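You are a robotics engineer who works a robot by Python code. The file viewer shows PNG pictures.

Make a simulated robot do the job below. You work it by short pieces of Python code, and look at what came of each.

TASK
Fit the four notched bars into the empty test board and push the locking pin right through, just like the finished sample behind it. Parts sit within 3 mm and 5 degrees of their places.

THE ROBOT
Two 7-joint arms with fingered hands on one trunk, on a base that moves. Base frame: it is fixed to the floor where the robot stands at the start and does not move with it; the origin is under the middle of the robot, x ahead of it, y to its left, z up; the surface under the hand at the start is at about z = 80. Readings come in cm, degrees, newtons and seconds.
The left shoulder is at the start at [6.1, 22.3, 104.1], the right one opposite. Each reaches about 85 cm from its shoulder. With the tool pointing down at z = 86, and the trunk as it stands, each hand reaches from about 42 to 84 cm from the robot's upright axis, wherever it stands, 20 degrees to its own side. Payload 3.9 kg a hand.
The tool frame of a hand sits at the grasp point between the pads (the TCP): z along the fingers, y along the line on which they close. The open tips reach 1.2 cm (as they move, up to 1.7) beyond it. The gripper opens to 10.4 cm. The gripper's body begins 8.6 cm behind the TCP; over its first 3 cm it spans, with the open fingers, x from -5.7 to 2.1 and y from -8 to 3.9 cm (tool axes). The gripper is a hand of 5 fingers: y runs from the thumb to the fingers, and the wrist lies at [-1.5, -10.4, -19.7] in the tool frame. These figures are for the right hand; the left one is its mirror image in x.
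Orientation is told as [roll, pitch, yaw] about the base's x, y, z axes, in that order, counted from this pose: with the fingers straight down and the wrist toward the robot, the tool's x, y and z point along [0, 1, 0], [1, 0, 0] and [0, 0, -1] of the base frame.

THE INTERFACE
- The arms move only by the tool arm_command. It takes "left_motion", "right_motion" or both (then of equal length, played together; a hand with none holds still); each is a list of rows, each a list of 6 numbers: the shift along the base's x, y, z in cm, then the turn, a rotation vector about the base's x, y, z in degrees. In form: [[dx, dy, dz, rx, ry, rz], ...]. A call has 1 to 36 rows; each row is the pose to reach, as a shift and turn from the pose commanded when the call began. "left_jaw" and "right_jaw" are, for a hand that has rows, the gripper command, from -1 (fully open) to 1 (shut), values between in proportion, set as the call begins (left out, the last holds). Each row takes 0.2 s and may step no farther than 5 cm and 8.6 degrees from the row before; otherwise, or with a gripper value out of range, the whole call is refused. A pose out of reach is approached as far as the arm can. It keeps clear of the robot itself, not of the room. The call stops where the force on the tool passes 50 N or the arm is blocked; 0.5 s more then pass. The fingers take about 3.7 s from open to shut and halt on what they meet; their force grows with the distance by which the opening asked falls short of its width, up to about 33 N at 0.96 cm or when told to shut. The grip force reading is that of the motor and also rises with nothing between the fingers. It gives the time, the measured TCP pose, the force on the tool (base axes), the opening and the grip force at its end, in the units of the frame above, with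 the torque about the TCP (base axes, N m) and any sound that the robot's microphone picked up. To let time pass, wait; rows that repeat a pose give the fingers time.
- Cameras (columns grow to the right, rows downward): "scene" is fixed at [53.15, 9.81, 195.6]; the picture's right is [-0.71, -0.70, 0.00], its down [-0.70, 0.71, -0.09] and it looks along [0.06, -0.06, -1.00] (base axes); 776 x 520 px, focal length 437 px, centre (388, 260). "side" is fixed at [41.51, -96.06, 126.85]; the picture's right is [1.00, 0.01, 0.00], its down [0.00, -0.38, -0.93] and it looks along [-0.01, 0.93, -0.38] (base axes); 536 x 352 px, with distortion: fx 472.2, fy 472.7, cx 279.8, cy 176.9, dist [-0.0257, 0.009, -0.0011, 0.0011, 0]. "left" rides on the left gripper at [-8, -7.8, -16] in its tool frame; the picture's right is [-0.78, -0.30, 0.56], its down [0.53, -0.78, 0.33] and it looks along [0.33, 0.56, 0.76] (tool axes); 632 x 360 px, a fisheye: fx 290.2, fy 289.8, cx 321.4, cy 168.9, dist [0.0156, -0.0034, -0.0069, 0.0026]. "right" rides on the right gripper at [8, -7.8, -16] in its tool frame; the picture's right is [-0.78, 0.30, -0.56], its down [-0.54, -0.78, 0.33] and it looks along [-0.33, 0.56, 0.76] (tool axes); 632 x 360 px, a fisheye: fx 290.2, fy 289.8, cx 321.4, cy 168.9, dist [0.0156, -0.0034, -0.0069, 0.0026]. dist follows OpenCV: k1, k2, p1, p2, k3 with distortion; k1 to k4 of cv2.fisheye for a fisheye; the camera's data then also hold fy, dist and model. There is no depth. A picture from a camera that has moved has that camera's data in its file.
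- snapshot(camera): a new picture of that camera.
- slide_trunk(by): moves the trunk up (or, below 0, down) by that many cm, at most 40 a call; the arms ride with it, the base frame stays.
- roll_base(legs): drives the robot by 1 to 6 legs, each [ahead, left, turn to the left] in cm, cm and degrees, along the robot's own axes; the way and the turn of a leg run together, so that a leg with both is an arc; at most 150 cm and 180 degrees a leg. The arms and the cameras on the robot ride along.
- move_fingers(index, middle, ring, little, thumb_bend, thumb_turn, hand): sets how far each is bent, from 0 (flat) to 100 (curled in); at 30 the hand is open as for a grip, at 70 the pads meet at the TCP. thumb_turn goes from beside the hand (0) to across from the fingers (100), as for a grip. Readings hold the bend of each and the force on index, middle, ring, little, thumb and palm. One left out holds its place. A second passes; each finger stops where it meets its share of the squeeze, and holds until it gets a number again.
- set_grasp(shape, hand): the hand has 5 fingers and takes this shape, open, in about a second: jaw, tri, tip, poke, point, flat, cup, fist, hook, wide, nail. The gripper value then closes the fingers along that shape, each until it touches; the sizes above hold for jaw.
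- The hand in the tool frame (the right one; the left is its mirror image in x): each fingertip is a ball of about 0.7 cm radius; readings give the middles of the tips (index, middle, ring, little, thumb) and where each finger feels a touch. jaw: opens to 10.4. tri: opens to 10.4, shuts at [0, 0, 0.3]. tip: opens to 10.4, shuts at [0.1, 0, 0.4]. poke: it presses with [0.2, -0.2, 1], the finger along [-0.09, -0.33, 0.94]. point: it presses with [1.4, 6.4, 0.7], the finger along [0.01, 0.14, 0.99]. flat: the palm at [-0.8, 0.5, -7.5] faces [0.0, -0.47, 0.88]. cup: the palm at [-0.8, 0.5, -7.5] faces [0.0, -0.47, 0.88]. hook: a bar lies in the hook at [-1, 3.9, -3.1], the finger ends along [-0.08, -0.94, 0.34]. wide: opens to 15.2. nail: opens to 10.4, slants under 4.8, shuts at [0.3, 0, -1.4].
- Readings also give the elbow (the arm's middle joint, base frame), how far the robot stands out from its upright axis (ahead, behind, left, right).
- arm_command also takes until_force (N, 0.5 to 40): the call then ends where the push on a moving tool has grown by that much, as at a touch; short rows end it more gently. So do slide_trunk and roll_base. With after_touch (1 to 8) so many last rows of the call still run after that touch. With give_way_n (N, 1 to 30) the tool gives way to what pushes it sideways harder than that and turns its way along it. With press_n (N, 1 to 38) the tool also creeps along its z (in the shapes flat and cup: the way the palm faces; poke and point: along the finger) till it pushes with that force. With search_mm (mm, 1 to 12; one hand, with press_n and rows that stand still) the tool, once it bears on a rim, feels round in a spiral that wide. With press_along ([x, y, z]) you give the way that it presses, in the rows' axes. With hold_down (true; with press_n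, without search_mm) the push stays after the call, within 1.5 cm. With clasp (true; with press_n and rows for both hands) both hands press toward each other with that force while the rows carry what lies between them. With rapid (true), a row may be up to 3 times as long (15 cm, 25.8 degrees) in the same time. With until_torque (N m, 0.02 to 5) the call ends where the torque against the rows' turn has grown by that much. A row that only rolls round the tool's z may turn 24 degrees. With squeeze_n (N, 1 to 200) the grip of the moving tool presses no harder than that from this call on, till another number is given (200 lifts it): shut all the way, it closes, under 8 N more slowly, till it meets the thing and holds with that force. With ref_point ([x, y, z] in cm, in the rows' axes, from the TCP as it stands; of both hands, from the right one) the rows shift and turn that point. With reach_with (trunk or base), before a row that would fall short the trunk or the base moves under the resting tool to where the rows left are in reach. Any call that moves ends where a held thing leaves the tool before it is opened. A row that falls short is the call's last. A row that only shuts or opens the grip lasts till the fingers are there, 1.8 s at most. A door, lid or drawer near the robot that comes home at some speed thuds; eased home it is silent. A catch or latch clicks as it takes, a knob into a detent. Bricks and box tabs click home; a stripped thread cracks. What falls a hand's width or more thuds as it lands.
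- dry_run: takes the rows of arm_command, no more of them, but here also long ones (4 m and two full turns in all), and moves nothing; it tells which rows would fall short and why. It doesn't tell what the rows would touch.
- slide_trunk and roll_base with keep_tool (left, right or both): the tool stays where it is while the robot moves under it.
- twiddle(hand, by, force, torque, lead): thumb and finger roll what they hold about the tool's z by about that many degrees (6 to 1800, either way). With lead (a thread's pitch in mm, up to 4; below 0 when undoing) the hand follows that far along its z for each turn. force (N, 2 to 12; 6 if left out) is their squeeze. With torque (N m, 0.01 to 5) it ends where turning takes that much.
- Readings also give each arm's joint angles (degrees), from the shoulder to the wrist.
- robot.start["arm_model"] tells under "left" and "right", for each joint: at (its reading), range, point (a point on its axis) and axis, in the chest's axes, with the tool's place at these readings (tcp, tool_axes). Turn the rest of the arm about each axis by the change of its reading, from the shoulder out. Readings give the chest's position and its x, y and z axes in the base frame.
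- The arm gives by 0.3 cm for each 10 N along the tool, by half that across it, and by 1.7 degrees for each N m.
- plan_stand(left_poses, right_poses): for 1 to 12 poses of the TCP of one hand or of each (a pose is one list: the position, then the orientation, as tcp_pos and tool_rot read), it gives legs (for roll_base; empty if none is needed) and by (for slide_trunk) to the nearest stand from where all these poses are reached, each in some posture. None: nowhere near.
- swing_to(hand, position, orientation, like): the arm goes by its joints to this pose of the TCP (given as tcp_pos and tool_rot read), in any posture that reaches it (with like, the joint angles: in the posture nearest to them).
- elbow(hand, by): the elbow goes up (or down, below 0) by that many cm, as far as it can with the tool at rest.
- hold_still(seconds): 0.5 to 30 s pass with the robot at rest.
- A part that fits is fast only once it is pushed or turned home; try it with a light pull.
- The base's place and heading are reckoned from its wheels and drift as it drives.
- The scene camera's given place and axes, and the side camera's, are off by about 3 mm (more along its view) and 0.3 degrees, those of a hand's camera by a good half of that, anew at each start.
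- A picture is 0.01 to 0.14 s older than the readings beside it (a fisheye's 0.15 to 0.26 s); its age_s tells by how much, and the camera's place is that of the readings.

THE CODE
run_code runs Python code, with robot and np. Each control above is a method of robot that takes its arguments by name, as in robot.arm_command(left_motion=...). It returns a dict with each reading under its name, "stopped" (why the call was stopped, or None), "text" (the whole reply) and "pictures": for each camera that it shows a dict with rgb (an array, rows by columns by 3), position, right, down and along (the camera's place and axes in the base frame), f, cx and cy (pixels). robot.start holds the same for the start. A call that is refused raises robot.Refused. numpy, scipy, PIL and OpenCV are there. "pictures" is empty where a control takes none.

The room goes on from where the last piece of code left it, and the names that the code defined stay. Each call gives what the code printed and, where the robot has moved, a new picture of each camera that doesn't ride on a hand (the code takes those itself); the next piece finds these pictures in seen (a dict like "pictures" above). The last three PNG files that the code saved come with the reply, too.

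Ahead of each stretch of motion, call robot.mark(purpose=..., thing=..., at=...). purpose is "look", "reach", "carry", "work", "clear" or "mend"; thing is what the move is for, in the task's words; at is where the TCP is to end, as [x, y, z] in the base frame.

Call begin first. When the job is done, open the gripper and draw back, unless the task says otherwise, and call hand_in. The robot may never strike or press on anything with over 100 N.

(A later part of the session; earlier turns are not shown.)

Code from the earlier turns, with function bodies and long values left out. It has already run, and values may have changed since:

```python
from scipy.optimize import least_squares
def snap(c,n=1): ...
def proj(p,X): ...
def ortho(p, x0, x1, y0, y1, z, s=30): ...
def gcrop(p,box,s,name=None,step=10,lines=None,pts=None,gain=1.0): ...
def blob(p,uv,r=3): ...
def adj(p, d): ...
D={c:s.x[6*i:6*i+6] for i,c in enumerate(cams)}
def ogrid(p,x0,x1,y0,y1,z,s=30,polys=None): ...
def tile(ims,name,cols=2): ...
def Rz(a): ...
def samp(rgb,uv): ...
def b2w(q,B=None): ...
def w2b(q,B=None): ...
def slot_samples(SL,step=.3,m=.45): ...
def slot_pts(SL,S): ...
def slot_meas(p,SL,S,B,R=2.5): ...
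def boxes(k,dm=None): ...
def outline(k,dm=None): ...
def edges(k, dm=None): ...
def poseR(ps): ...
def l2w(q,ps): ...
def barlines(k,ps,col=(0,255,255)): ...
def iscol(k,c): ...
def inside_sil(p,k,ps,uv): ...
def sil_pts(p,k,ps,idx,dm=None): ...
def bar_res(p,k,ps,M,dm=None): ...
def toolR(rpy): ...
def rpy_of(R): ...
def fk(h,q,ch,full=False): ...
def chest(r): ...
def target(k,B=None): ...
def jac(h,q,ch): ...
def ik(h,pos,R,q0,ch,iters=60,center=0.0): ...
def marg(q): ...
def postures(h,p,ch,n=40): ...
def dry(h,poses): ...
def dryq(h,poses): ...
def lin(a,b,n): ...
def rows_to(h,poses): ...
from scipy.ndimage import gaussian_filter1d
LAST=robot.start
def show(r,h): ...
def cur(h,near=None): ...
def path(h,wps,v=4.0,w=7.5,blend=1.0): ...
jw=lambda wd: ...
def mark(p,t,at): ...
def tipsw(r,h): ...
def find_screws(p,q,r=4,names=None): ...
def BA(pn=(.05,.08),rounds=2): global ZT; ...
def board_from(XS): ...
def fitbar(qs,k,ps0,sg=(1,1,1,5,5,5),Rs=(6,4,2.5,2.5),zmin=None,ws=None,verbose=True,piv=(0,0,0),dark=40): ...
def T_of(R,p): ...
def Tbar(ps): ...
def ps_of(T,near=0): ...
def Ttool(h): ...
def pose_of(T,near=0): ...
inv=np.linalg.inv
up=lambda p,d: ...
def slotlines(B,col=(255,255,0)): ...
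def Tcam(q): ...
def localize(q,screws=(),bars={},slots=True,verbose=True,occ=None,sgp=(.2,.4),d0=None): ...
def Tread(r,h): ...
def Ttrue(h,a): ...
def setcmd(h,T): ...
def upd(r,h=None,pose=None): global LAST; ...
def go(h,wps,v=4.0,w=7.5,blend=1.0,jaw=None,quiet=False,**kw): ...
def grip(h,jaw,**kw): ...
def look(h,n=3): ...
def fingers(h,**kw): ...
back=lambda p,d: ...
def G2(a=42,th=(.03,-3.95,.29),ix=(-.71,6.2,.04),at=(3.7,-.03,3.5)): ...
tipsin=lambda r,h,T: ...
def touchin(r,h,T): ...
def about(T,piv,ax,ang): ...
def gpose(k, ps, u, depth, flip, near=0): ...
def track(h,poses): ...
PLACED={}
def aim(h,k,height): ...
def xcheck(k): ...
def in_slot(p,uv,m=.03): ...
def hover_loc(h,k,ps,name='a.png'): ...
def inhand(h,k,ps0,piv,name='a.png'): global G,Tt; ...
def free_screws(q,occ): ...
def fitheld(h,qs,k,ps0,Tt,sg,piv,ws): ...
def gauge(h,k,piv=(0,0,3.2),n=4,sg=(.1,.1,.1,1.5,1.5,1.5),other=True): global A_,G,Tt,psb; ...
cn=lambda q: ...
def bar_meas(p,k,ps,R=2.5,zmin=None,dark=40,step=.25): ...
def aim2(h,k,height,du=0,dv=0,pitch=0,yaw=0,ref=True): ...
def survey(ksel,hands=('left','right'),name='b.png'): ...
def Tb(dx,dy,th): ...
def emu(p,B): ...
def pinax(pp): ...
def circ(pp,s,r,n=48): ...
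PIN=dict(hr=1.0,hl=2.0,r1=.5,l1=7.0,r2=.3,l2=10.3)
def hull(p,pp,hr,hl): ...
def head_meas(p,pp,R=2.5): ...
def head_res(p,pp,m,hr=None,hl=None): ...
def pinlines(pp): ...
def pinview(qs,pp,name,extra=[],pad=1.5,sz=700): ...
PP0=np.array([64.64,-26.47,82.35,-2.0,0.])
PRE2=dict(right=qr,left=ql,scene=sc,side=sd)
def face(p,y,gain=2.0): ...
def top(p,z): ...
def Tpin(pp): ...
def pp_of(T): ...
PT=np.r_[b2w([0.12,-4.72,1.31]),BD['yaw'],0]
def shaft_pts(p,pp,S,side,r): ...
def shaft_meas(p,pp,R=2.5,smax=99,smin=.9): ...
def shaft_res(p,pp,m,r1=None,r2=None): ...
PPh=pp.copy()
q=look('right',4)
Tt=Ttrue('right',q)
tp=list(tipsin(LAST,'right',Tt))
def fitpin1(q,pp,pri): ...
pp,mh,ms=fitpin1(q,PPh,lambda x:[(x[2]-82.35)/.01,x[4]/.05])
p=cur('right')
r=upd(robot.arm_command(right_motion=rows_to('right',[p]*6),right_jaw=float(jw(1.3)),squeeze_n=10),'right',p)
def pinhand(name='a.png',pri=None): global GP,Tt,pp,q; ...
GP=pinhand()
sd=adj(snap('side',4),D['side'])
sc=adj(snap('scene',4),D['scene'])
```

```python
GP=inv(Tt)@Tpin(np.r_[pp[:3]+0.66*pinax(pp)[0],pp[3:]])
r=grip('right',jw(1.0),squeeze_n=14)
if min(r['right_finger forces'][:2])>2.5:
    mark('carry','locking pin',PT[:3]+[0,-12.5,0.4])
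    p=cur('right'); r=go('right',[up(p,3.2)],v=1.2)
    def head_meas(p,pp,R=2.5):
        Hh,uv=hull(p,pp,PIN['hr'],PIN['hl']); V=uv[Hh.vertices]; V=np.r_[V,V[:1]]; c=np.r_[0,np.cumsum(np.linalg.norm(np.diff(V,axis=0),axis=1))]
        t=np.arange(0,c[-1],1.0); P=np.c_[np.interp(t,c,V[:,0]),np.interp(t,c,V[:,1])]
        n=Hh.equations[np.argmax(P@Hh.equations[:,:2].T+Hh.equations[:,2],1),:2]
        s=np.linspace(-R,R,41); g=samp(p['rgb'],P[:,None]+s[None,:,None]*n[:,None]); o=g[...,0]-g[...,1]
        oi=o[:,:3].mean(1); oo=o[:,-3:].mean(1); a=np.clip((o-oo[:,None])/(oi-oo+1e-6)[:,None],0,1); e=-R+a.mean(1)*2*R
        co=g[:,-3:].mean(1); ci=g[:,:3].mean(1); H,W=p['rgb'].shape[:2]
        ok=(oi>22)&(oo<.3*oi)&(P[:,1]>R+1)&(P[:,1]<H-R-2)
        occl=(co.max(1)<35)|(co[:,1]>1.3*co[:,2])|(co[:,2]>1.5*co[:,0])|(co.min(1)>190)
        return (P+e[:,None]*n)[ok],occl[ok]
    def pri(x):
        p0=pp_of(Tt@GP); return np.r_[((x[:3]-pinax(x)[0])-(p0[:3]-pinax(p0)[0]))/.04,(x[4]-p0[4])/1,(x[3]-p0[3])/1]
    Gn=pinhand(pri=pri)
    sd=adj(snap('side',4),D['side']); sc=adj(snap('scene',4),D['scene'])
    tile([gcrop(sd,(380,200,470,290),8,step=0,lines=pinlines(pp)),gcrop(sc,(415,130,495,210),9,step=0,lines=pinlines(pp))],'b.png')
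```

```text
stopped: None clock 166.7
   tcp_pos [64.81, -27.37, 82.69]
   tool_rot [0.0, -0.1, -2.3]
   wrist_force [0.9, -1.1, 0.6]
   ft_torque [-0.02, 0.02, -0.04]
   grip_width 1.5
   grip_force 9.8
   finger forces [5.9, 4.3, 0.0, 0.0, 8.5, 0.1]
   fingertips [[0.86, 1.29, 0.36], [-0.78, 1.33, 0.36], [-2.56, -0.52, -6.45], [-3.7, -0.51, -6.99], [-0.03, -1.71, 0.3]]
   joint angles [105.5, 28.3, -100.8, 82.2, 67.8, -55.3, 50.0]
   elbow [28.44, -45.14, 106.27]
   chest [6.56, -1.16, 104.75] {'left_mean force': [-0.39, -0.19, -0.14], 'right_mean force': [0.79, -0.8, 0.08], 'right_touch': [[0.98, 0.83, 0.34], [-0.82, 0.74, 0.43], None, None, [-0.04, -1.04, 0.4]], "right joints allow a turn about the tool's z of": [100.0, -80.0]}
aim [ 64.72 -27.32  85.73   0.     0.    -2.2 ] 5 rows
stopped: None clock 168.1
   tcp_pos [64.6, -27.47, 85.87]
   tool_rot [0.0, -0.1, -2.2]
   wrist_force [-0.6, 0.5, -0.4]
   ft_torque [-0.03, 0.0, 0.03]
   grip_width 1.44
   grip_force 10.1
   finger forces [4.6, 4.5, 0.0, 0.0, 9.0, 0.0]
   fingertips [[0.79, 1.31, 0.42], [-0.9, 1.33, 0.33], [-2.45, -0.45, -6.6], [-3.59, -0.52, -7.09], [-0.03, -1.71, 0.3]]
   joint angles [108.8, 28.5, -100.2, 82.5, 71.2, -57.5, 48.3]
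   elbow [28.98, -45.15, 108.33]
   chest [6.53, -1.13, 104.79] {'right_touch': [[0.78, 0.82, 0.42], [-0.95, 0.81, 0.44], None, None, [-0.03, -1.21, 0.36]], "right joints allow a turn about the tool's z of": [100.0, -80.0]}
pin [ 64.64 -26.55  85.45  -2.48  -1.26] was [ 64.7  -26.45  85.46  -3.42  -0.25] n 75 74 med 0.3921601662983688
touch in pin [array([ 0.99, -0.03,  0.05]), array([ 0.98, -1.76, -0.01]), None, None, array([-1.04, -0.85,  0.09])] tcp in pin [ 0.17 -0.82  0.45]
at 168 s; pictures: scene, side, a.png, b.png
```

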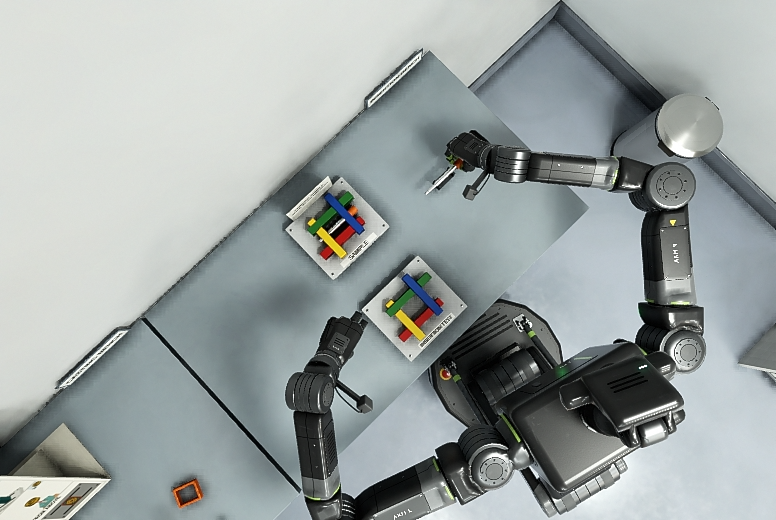

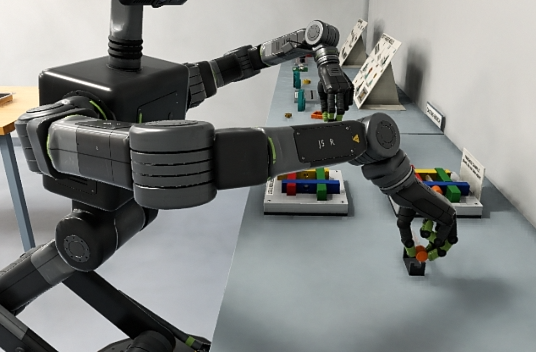

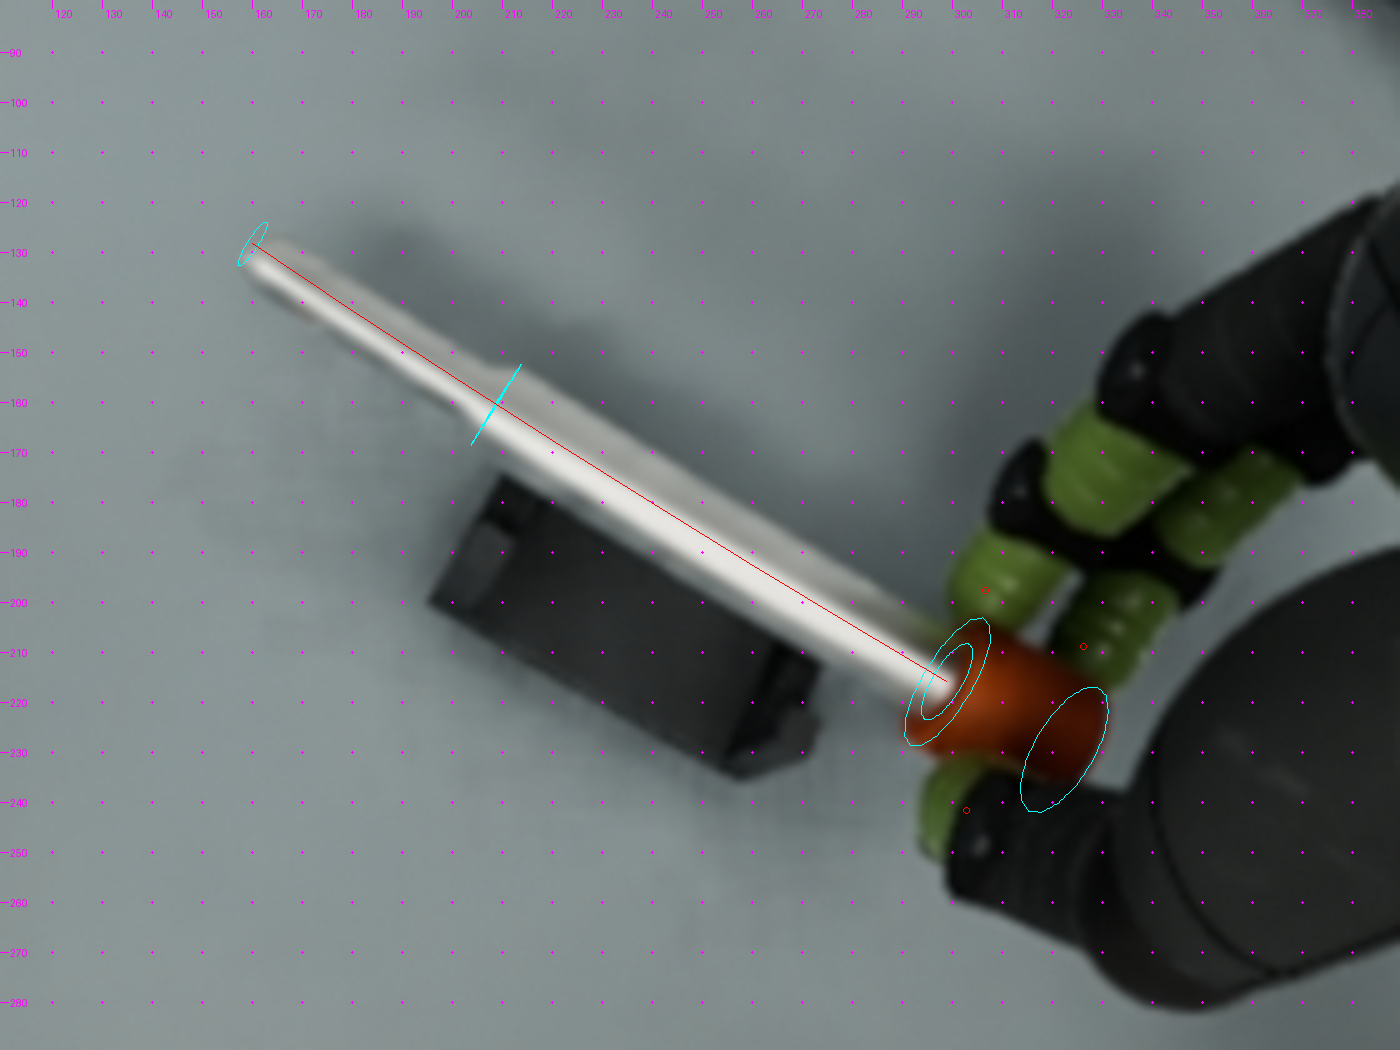

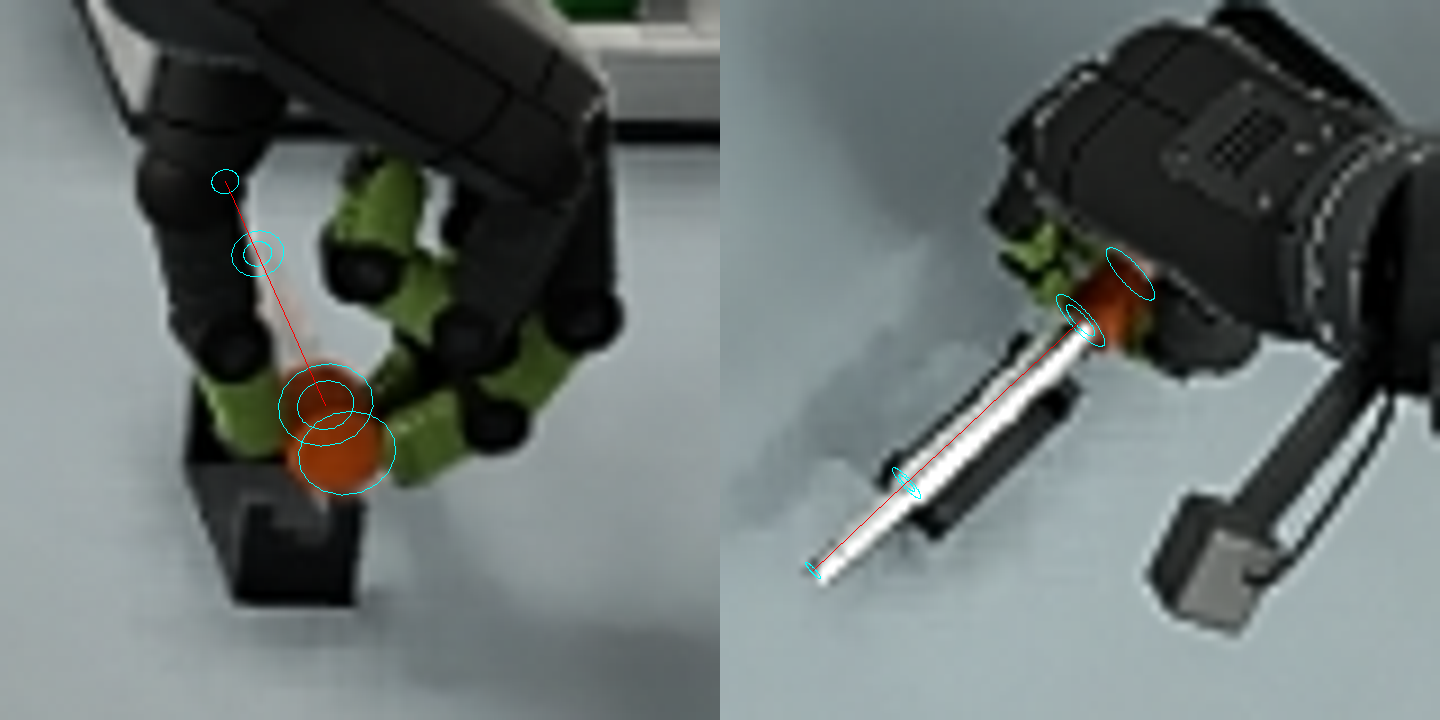

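```python
GP=inv(Tt)@Tpin(np.r_[pp[:3],-2.0,-0.8])
def pinaim(d,dx=0,dz=0,yaw=0,pitch=0):
    # d: depth of the tip past blue's right face
    a,e1,e2=pinax(PT); t=np.r_[0,0,0,PT[3]+yaw,pitch]; t[:3]=PT[:3]+d*a+dx*e1+dz*e2-PIN['l2']*pinax(t)[0]
    return pose_of(Tpin(t)@inv(GP),0)
wps=[pinaim(-9,3.5,1.0),pinaim(-5,0,0.2),pinaim(-1.5)]; print(wps)
ps=path('right',wps,v=2.8,blend=.8); o=dryq('right',ps+[pinaim(6),pinaim(9)]); print(len(ps),o)
if 'every' in o:
    mark('carry','locking pin',wps[-1])
    r=go('right',wps,v=2.8,blend=.8)
def pinlook(name='a.png'):
    global QS,Tt,pp
    occ=dict(PLACED); q=look('right',6); a=localize(q,free_screws(q,occ),{},occ=occ); Tt=Ttrue('right',a)
    o=look('left',6); o=localize(o,free_screws(o,occ),{},occ=occ)
    QS=dict(right=a,scene=adj(snap('scene',6),D['scene']),side=adj(snap('side',6),D['side']),left=o)
    pp=pp_of(Tt@GP); pinrep('as in hand',pp)
def pinrep(t,pp):
    T=inv(Tpin(PT))@Tpin(pp); print(t,'head',T[:3,3],'tip',(T@[0,PIN['l2'],0,1])[:3],'yaw,pitch',pp[3:]-PT[3:])
AX=[(PT[:3]-12*pinax(PT)[0],PT[:3]+9.4*pinax(PT)[0],(255,255,0))]; c=circ(PT,0,.65,16); AX+=[(c[i],c[i-1],(255,255,0)) for i in range(16)]
pinlook(); pinview(QS.values(),pp,'a.png',AX,sz=850); pinview(QS.values(),pp,'b.png',None,sz=850)
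```

```text
[array([ 49.6 , -18.14,  85.95,   0.75,   0.03,  -2.1 ]), array([ 46.23, -14.03,  85.15,   0.75,   0.03,  -2.1 ]), array([ 46.34, -10.53,  84.95,   0.75,   0.03,  -2.1 ])]
12 every row is in reach
aim [ 46.34 -10.53  84.95   0.75   0.03  -2.1 ] 12 rows
stopped: None clock 171.0
   tcp_pos [46.25, -10.65, 85.02]
   tool_rot [0.6, 0.1, -2.2]
   wrist_force [0.4, -0.4, -0.2]
   ft_torque [0.03, 0.01, 0.04]
   grip_width 1.44
   grip_force 9.5
   finger forces [4.6, 4.4, 0.0, 0.0, 8.9, 0.1]
   fingertips [[0.79, 1.31, 0.42], [-0.9, 1.33, 0.33], [-2.45, -0.45, -6.6], [-3.59, -0.52, -7.09], [-0.03, -1.71, 0.3]]
   joint angles [111.1, 21.1, -99.2, 122.9, 58.2, -79.8, 94.0]
   elbow [30.77, -41.77, 109.94]
   chest [6.55, -1.04, 105.0] {'right_touch': [[0.8, 0.85, 0.5], [-0.98, 0.82, 0.34], None, None, [0.04, -1.21, 0.39]], "right joints allow a turn about the tool's z of": [100.0, -240.0]}
loc [-0.05 -0.07  0.19 -0.02  0.02  0.1 ] slots 0 None {'FR': array([-0.01,  0.06]), 'NR': array([ 0.01, -0.06])}
loc [-0.12 -0.07 -0.02  0.08 -0.31 -0.14] slots 0 None {'FR': array([-0.88,  9.61]), 'FL': array([ 0.03, -0.58]), 'NL': array([0.03, 0.1 ]), 'NR': array([ 0.33, -0.18])}
as in hand head [  0.17 -12.33   0.07] tip [ 0.25 -1.73  0.06] yaw,pitch [-0.42 -0.02]
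at 171 s; pictures: scene, side, a.png, b.png
```

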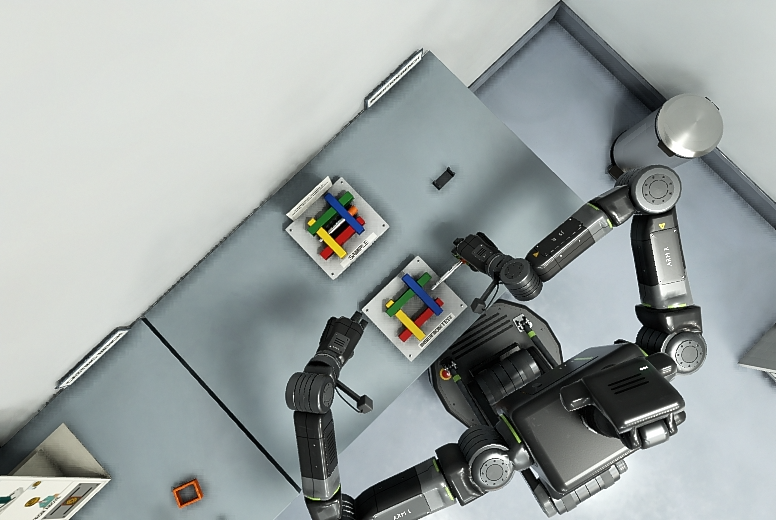

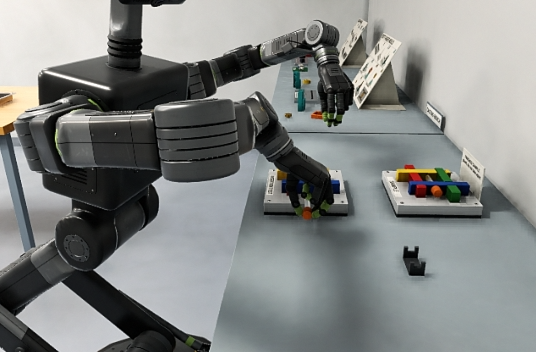

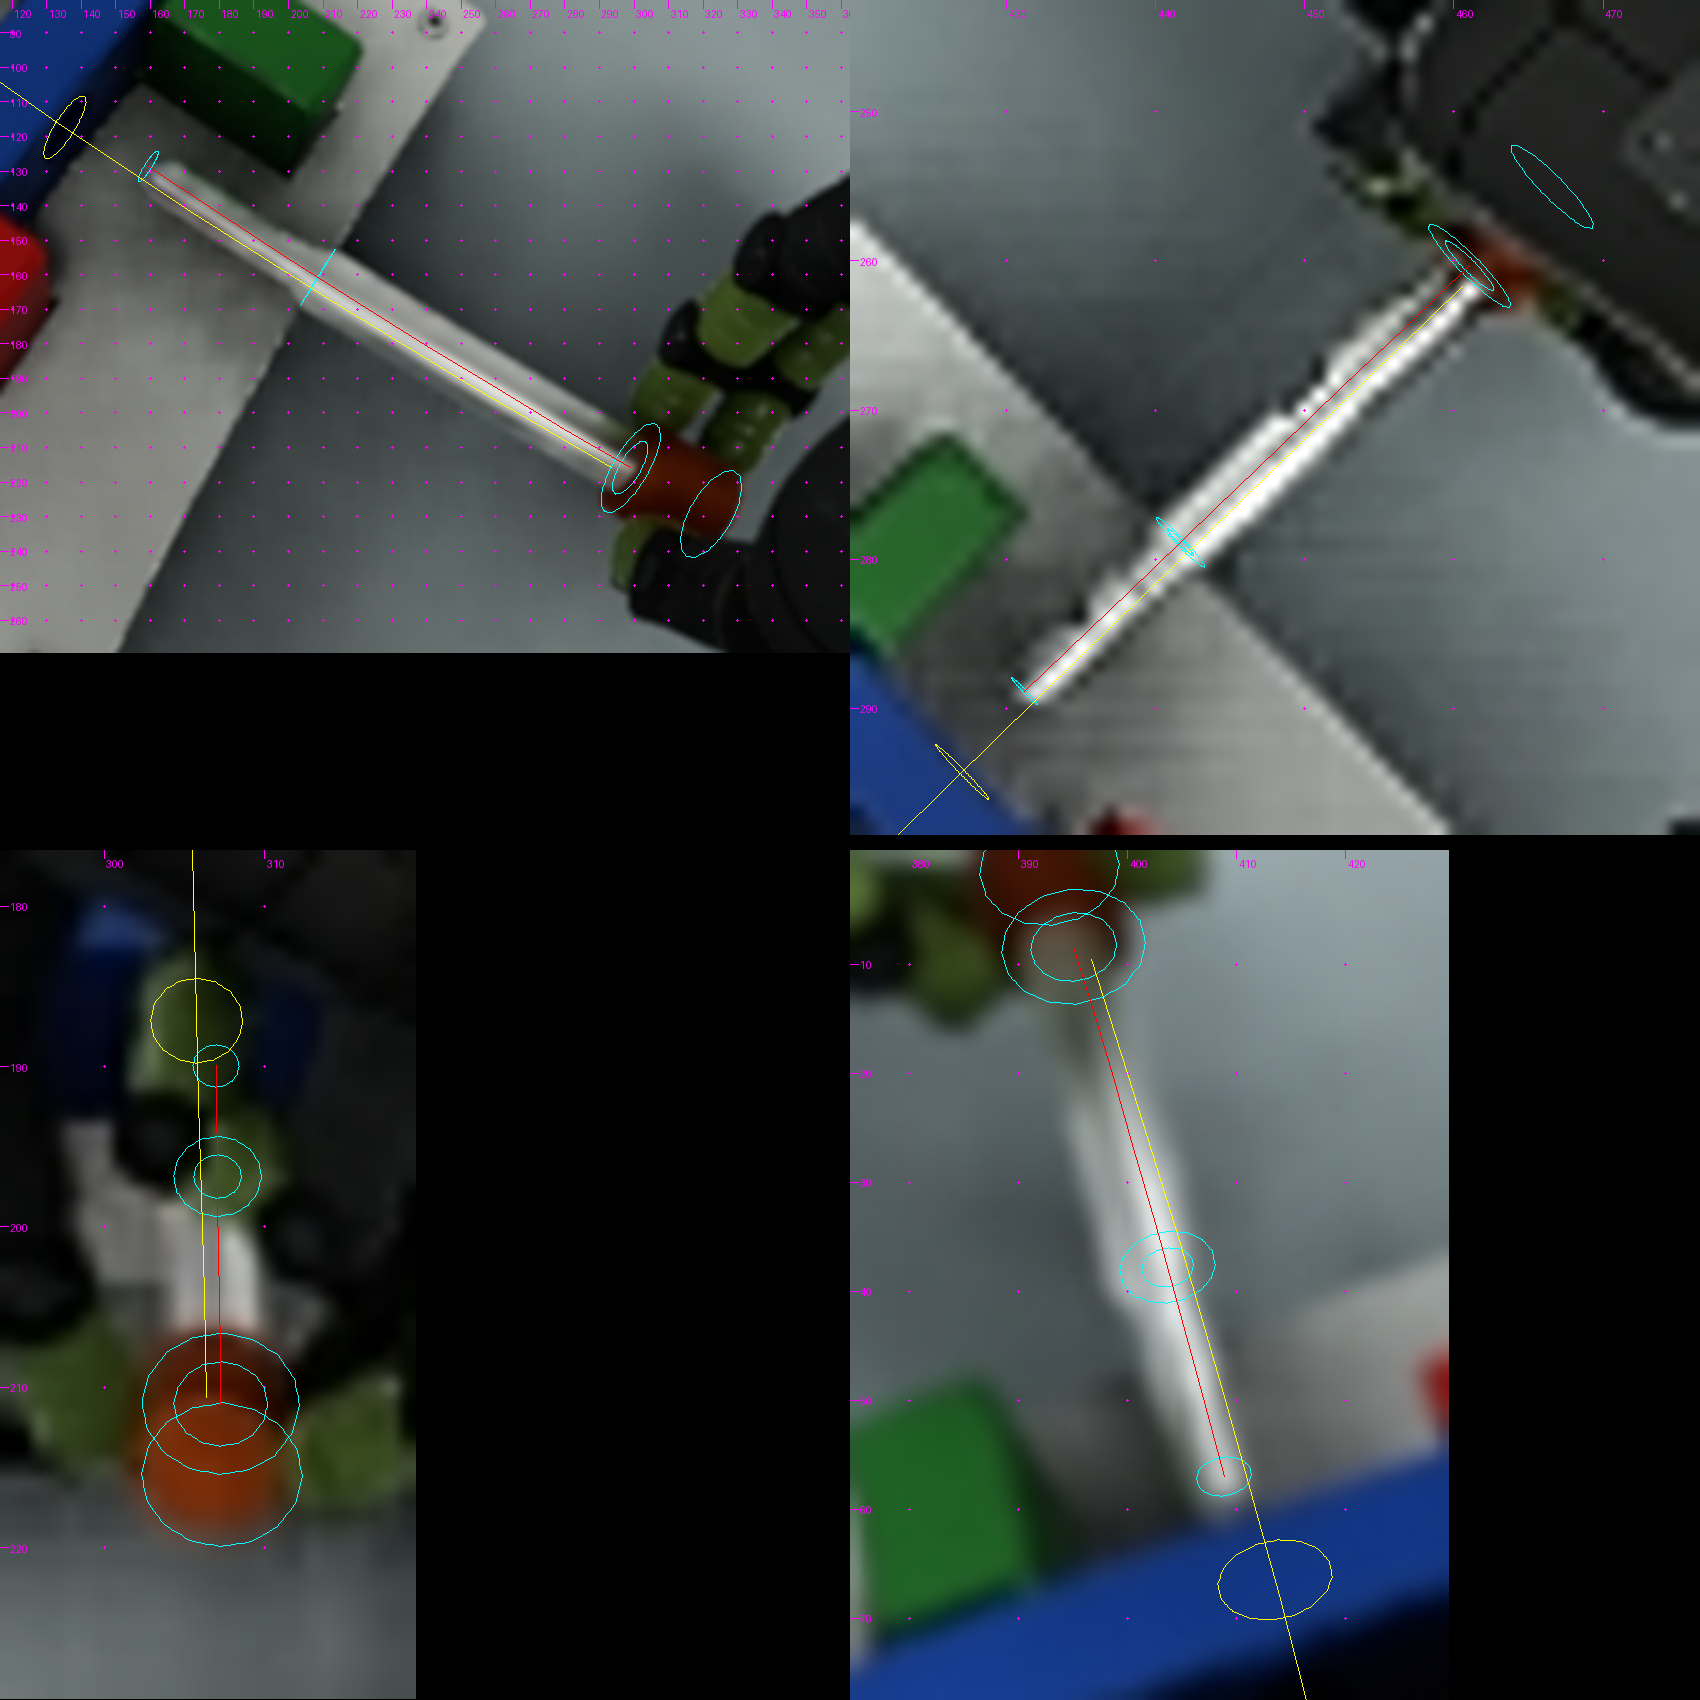

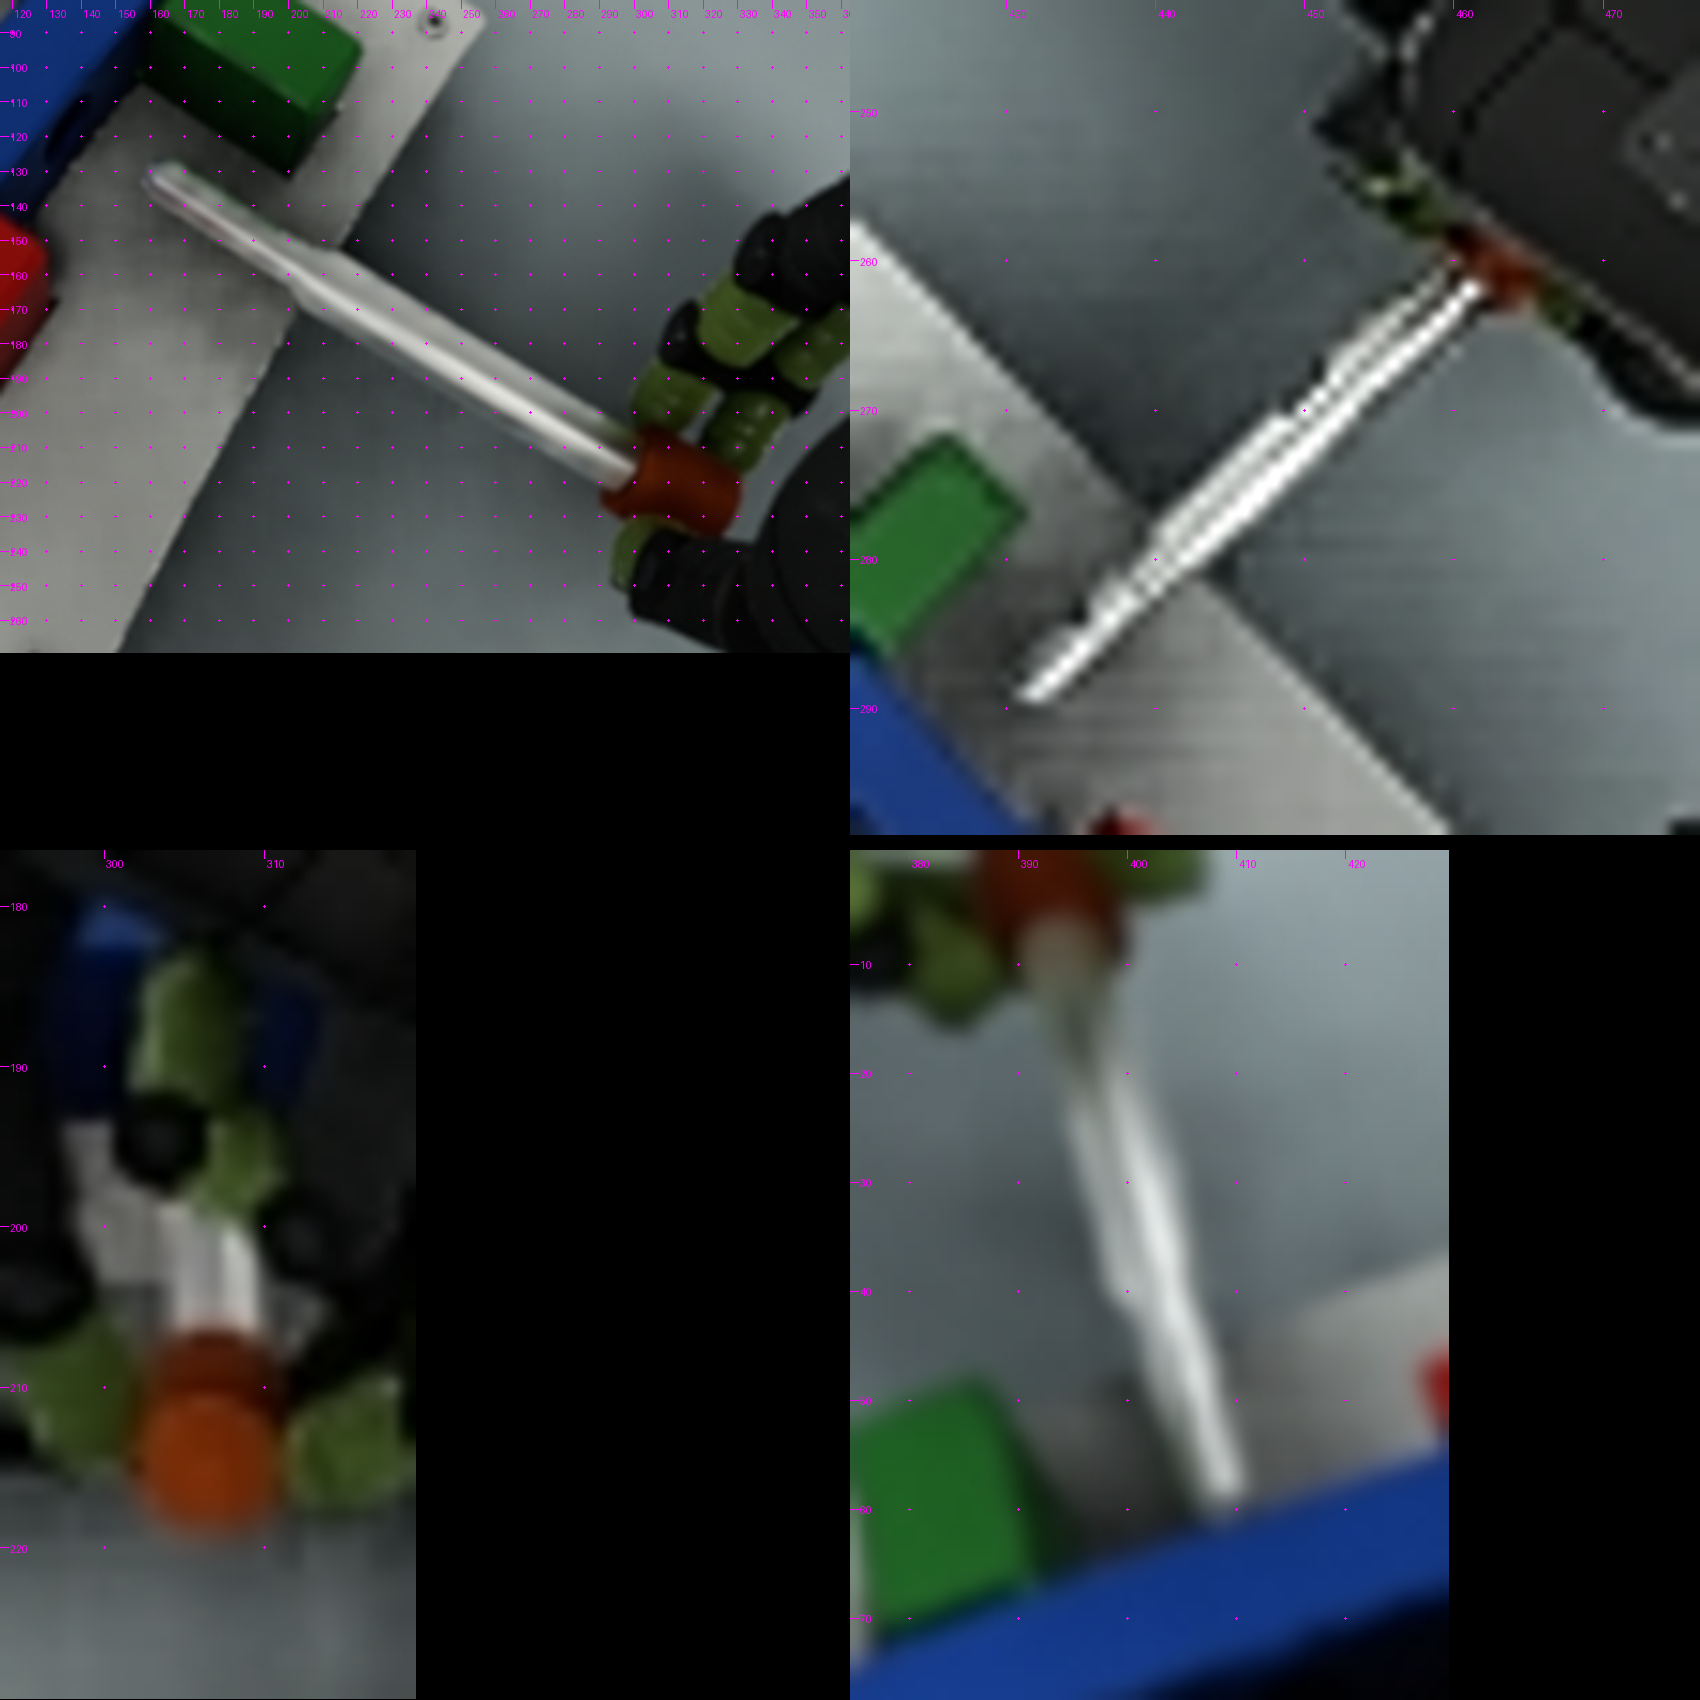

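```python
occ=dict(PLACED); o=look('left',6); QS['left']=localize(o,['FL','NL','NR'],{k:PLACED[k]-[0,0,.07,0,0,0] for k in PLACED},occ=occ)
q=look('right',6); QS['right']=localize(q,free_screws(q,occ),{k:PLACED[k]-[0,0,.07,0,0,0] for k in PLACED},occ=occ); Tt=Ttrue('right',QS['right'])
print(QS['left']['position'],PRE2['left']['position'])
tips={'right':(159.3,129.3),'scene':(431.1,289.1),'left':(409.3,59.0)}
def pinfit(tips,smax=99,cams=('right','scene','left')):
    p0=pp_of(Tt@GP); pp=p0.copy(); pinrep('as in hand',p0)
    for it in range(3):
        MH={c:head_meas(QS[c],pp,2.2) for c in('right','side','left')}; MS={c:shaft_meas(QS[c],pp,2.2 if c!='scene' else 1.4,smax) for c in cams}
        f=lambda x:np.concatenate([head_res(QS[c],x,MH[c])/.7 for c in MH]+[shaft_res(QS[c],x,MS[c])/1.2 for c in MS]+[(proj(QS[c],x[:3]+PIN['l2']*pinax(x)[0])-tips[c])/.6 for c in tips]+[((x[:3]-pinax(x)[0])-(p0[:3]-pinax(p0)[0]))/.08,(x[3:]-p0[3:])/1.5])
        s=least_squares(f,pp,loss='soft_l1'); pp=s.x
    print('sd',np.sqrt(np.diag(np.linalg.inv(s.jac.T@s.jac))),{c:proj(QS[c],pp[:3]+PIN['l2']*pinax(pp)[0])-tips[c] for c in tips}); pinrep('fit',pp); return pp
pp=pinfit(tips)
X=least_squares(lambda X:np.concatenate([proj(QS[c],X)-tips[c] for c in tips]),PT[:3]).x; print('tip tri',(inv(Tpin(PT))@np.r_[X,1])[:3])
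pinview(QS.values(),pp,'a.png',AX,sz=850)
```

```text
loc [-0.16 -0.01  0.09  0.3  -0.2  -0.01] slots 0 None {'FL': array([0.  , 0.04]), 'NL': array([0.36, 0.06]), 'NR': array([-0.04, -0.07])}
loc [-0.04  0.03  0.16  0.22  0.03  0.25] slots 0 None {'FR': array([-0.22,  0.33]), 'NR': array([-0.01, -0.33])}
[ 43.19  26.82 110.86] [ 43.12  26.88 110.85]
as in hand head [  0.15 -12.33   0.07] tip [ 0.23 -1.73  0.1 ] yaw,pitch [-0.41  0.14]
sd [0.01 0.02 0.03 0.2  0.42] {'right': array([ 0.01, -0.  ]), 'scene': array([-0.14, -0.3 ]), 'left': array([-0.6 , -0.58])}
fit head [  0.15 -12.3    0.14] tip [ 0.29 -1.71 -0.12] yaw,pitch [-0.75 -1.42]
tip tri [ 0.3  -1.69 -0.19]
at 171 s; pictures: a.png
```

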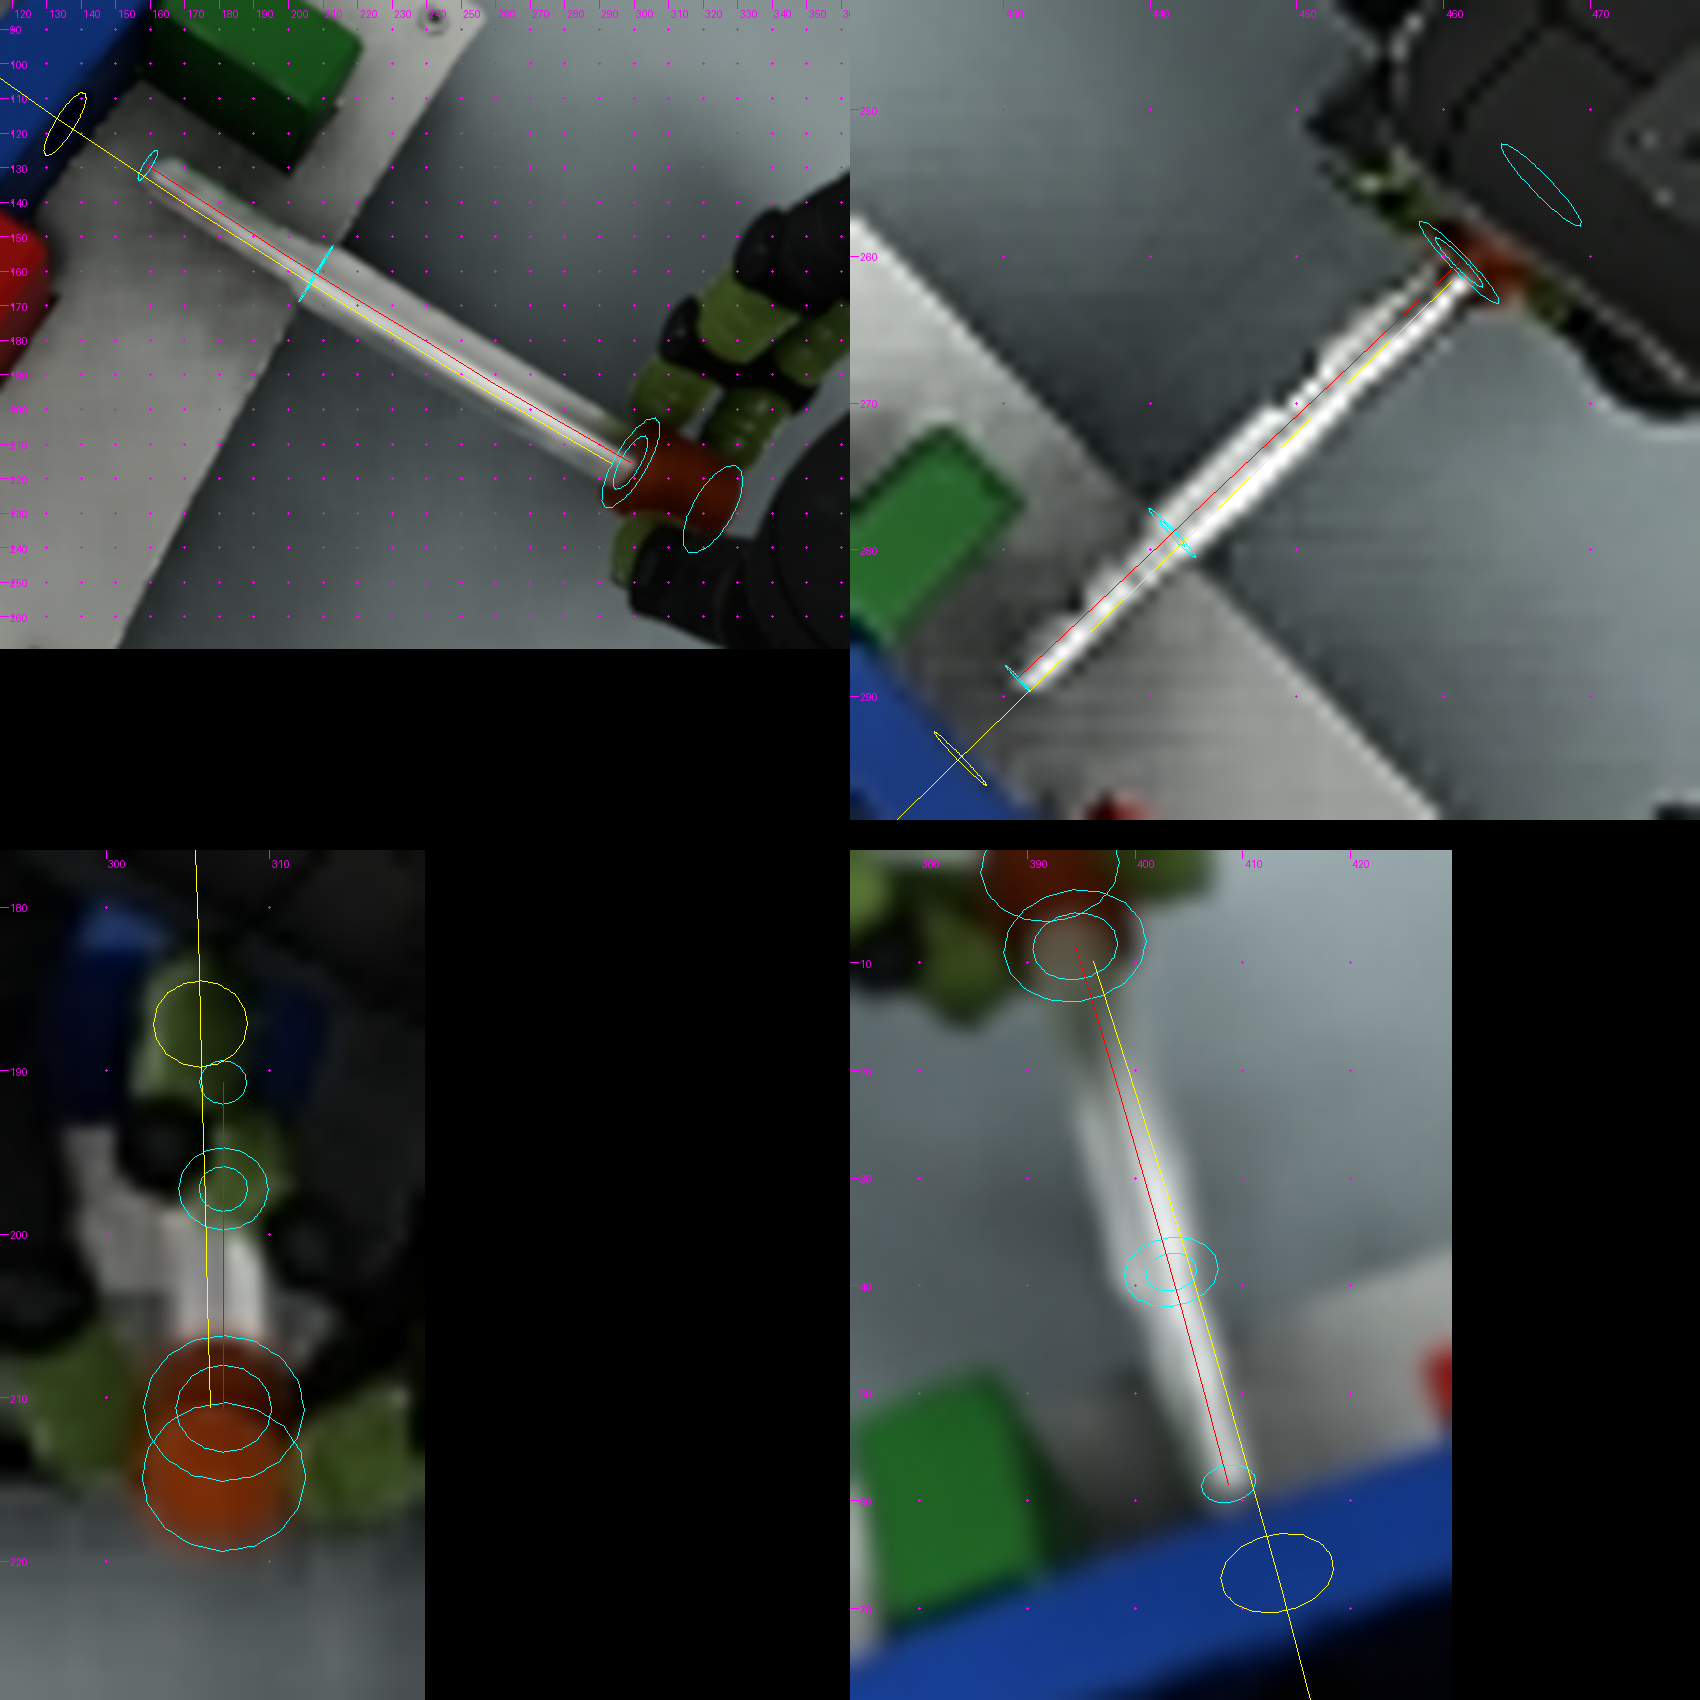

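```python
GP=inv(Tt)@Tpin(pp); setcmd('right',Tt)
rows=[pinaim(d) for d in(-1.3,-0.9,-0.5,-0.1,0.3,0.8,1.3,1.8,2.3,2.8,3.2,3.6,4.0,4.5,5.0,5.4,5.7,5.85)]
mark('work','locking pin',rows[-1])
r=upd(robot.arm_command(right_motion=rows_to('right',rows),until_force=4.5),'right',rows[-1]); show(r,'right')
def pinlook():
    global QS,Tt,pp
    occ=dict(PLACED); bs={k:PLACED[k]-[0,0,.07,0,0,0] for k in PLACED}
    q=look('right',6); a=localize(q,free_screws(q,occ),bs,occ=occ); Tt=Ttrue('right',a)
    o=look('left',6); o=localize(o,['FL','NL'],bs,occ=occ)
    QS=dict(right=a,scene=adj(snap('scene',6),D['scene']),side=adj(snap('side',6),D['side']),left=o)
    pp=pp_of(Tt@GP); pinrep('as in hand',pp)
pinlook(); pinview(QS.values(),pp,'a.png',AX,pad=2.2,sz=850)
```

```text
stopped: None clock 175.1
   tcp_pos [46.45, -3.02, 84.9]
   tool_rot [2.0, 0.1, -1.6]
   wrist_force [1.2, -0.2, 0.5]
   ft_torque [0.01, -0.02, -0.04]
   grip_width 1.49
   grip_force 9.9
   finger forces [5.1, 4.1, 0.1, 0.0, 8.7, 0.0]
   fingertips [[0.9, 1.28, 0.43], [-0.91, 1.37, 0.4], [-2.45, -0.45, -6.6], [-3.59, -0.52, -7.09], [-0.03, -1.71, 0.3]]
   joint angles [110.2, 8.1, -97.3, 116.3, 58.7, -82.4, 99.5]
   elbow [34.25, -35.1, 109.63]
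   chest [6.55, -1.05, 104.74] {'right_touch': [[0.9, 0.87, 0.41], [-0.9, 0.76, 0.34], None, None, [-0.09, -1.24, 0.43]], "right joints allow a turn about the tool's z of": [100.0, -240.0]}
loc [-0.11  0.17 -0.23  0.2   0.32  0.13] slots 0 None {'FL': array([-0.28,  0.69]), 'NR': array([-0.25, -0.58])}
loc [-0.16 -0.02  0.1   0.35 -0.19  0.03] slots 0 None {'FL': array([-0.03,  0.01]), 'NL': array([ 0.47, -0.05])}
as in hand head [-0.13 -4.6   0.18] tip [-0.12  6.    0.14] yaw,pitch [-0.02 -0.21]
at 175 s; pictures: scene, side, a.png
```

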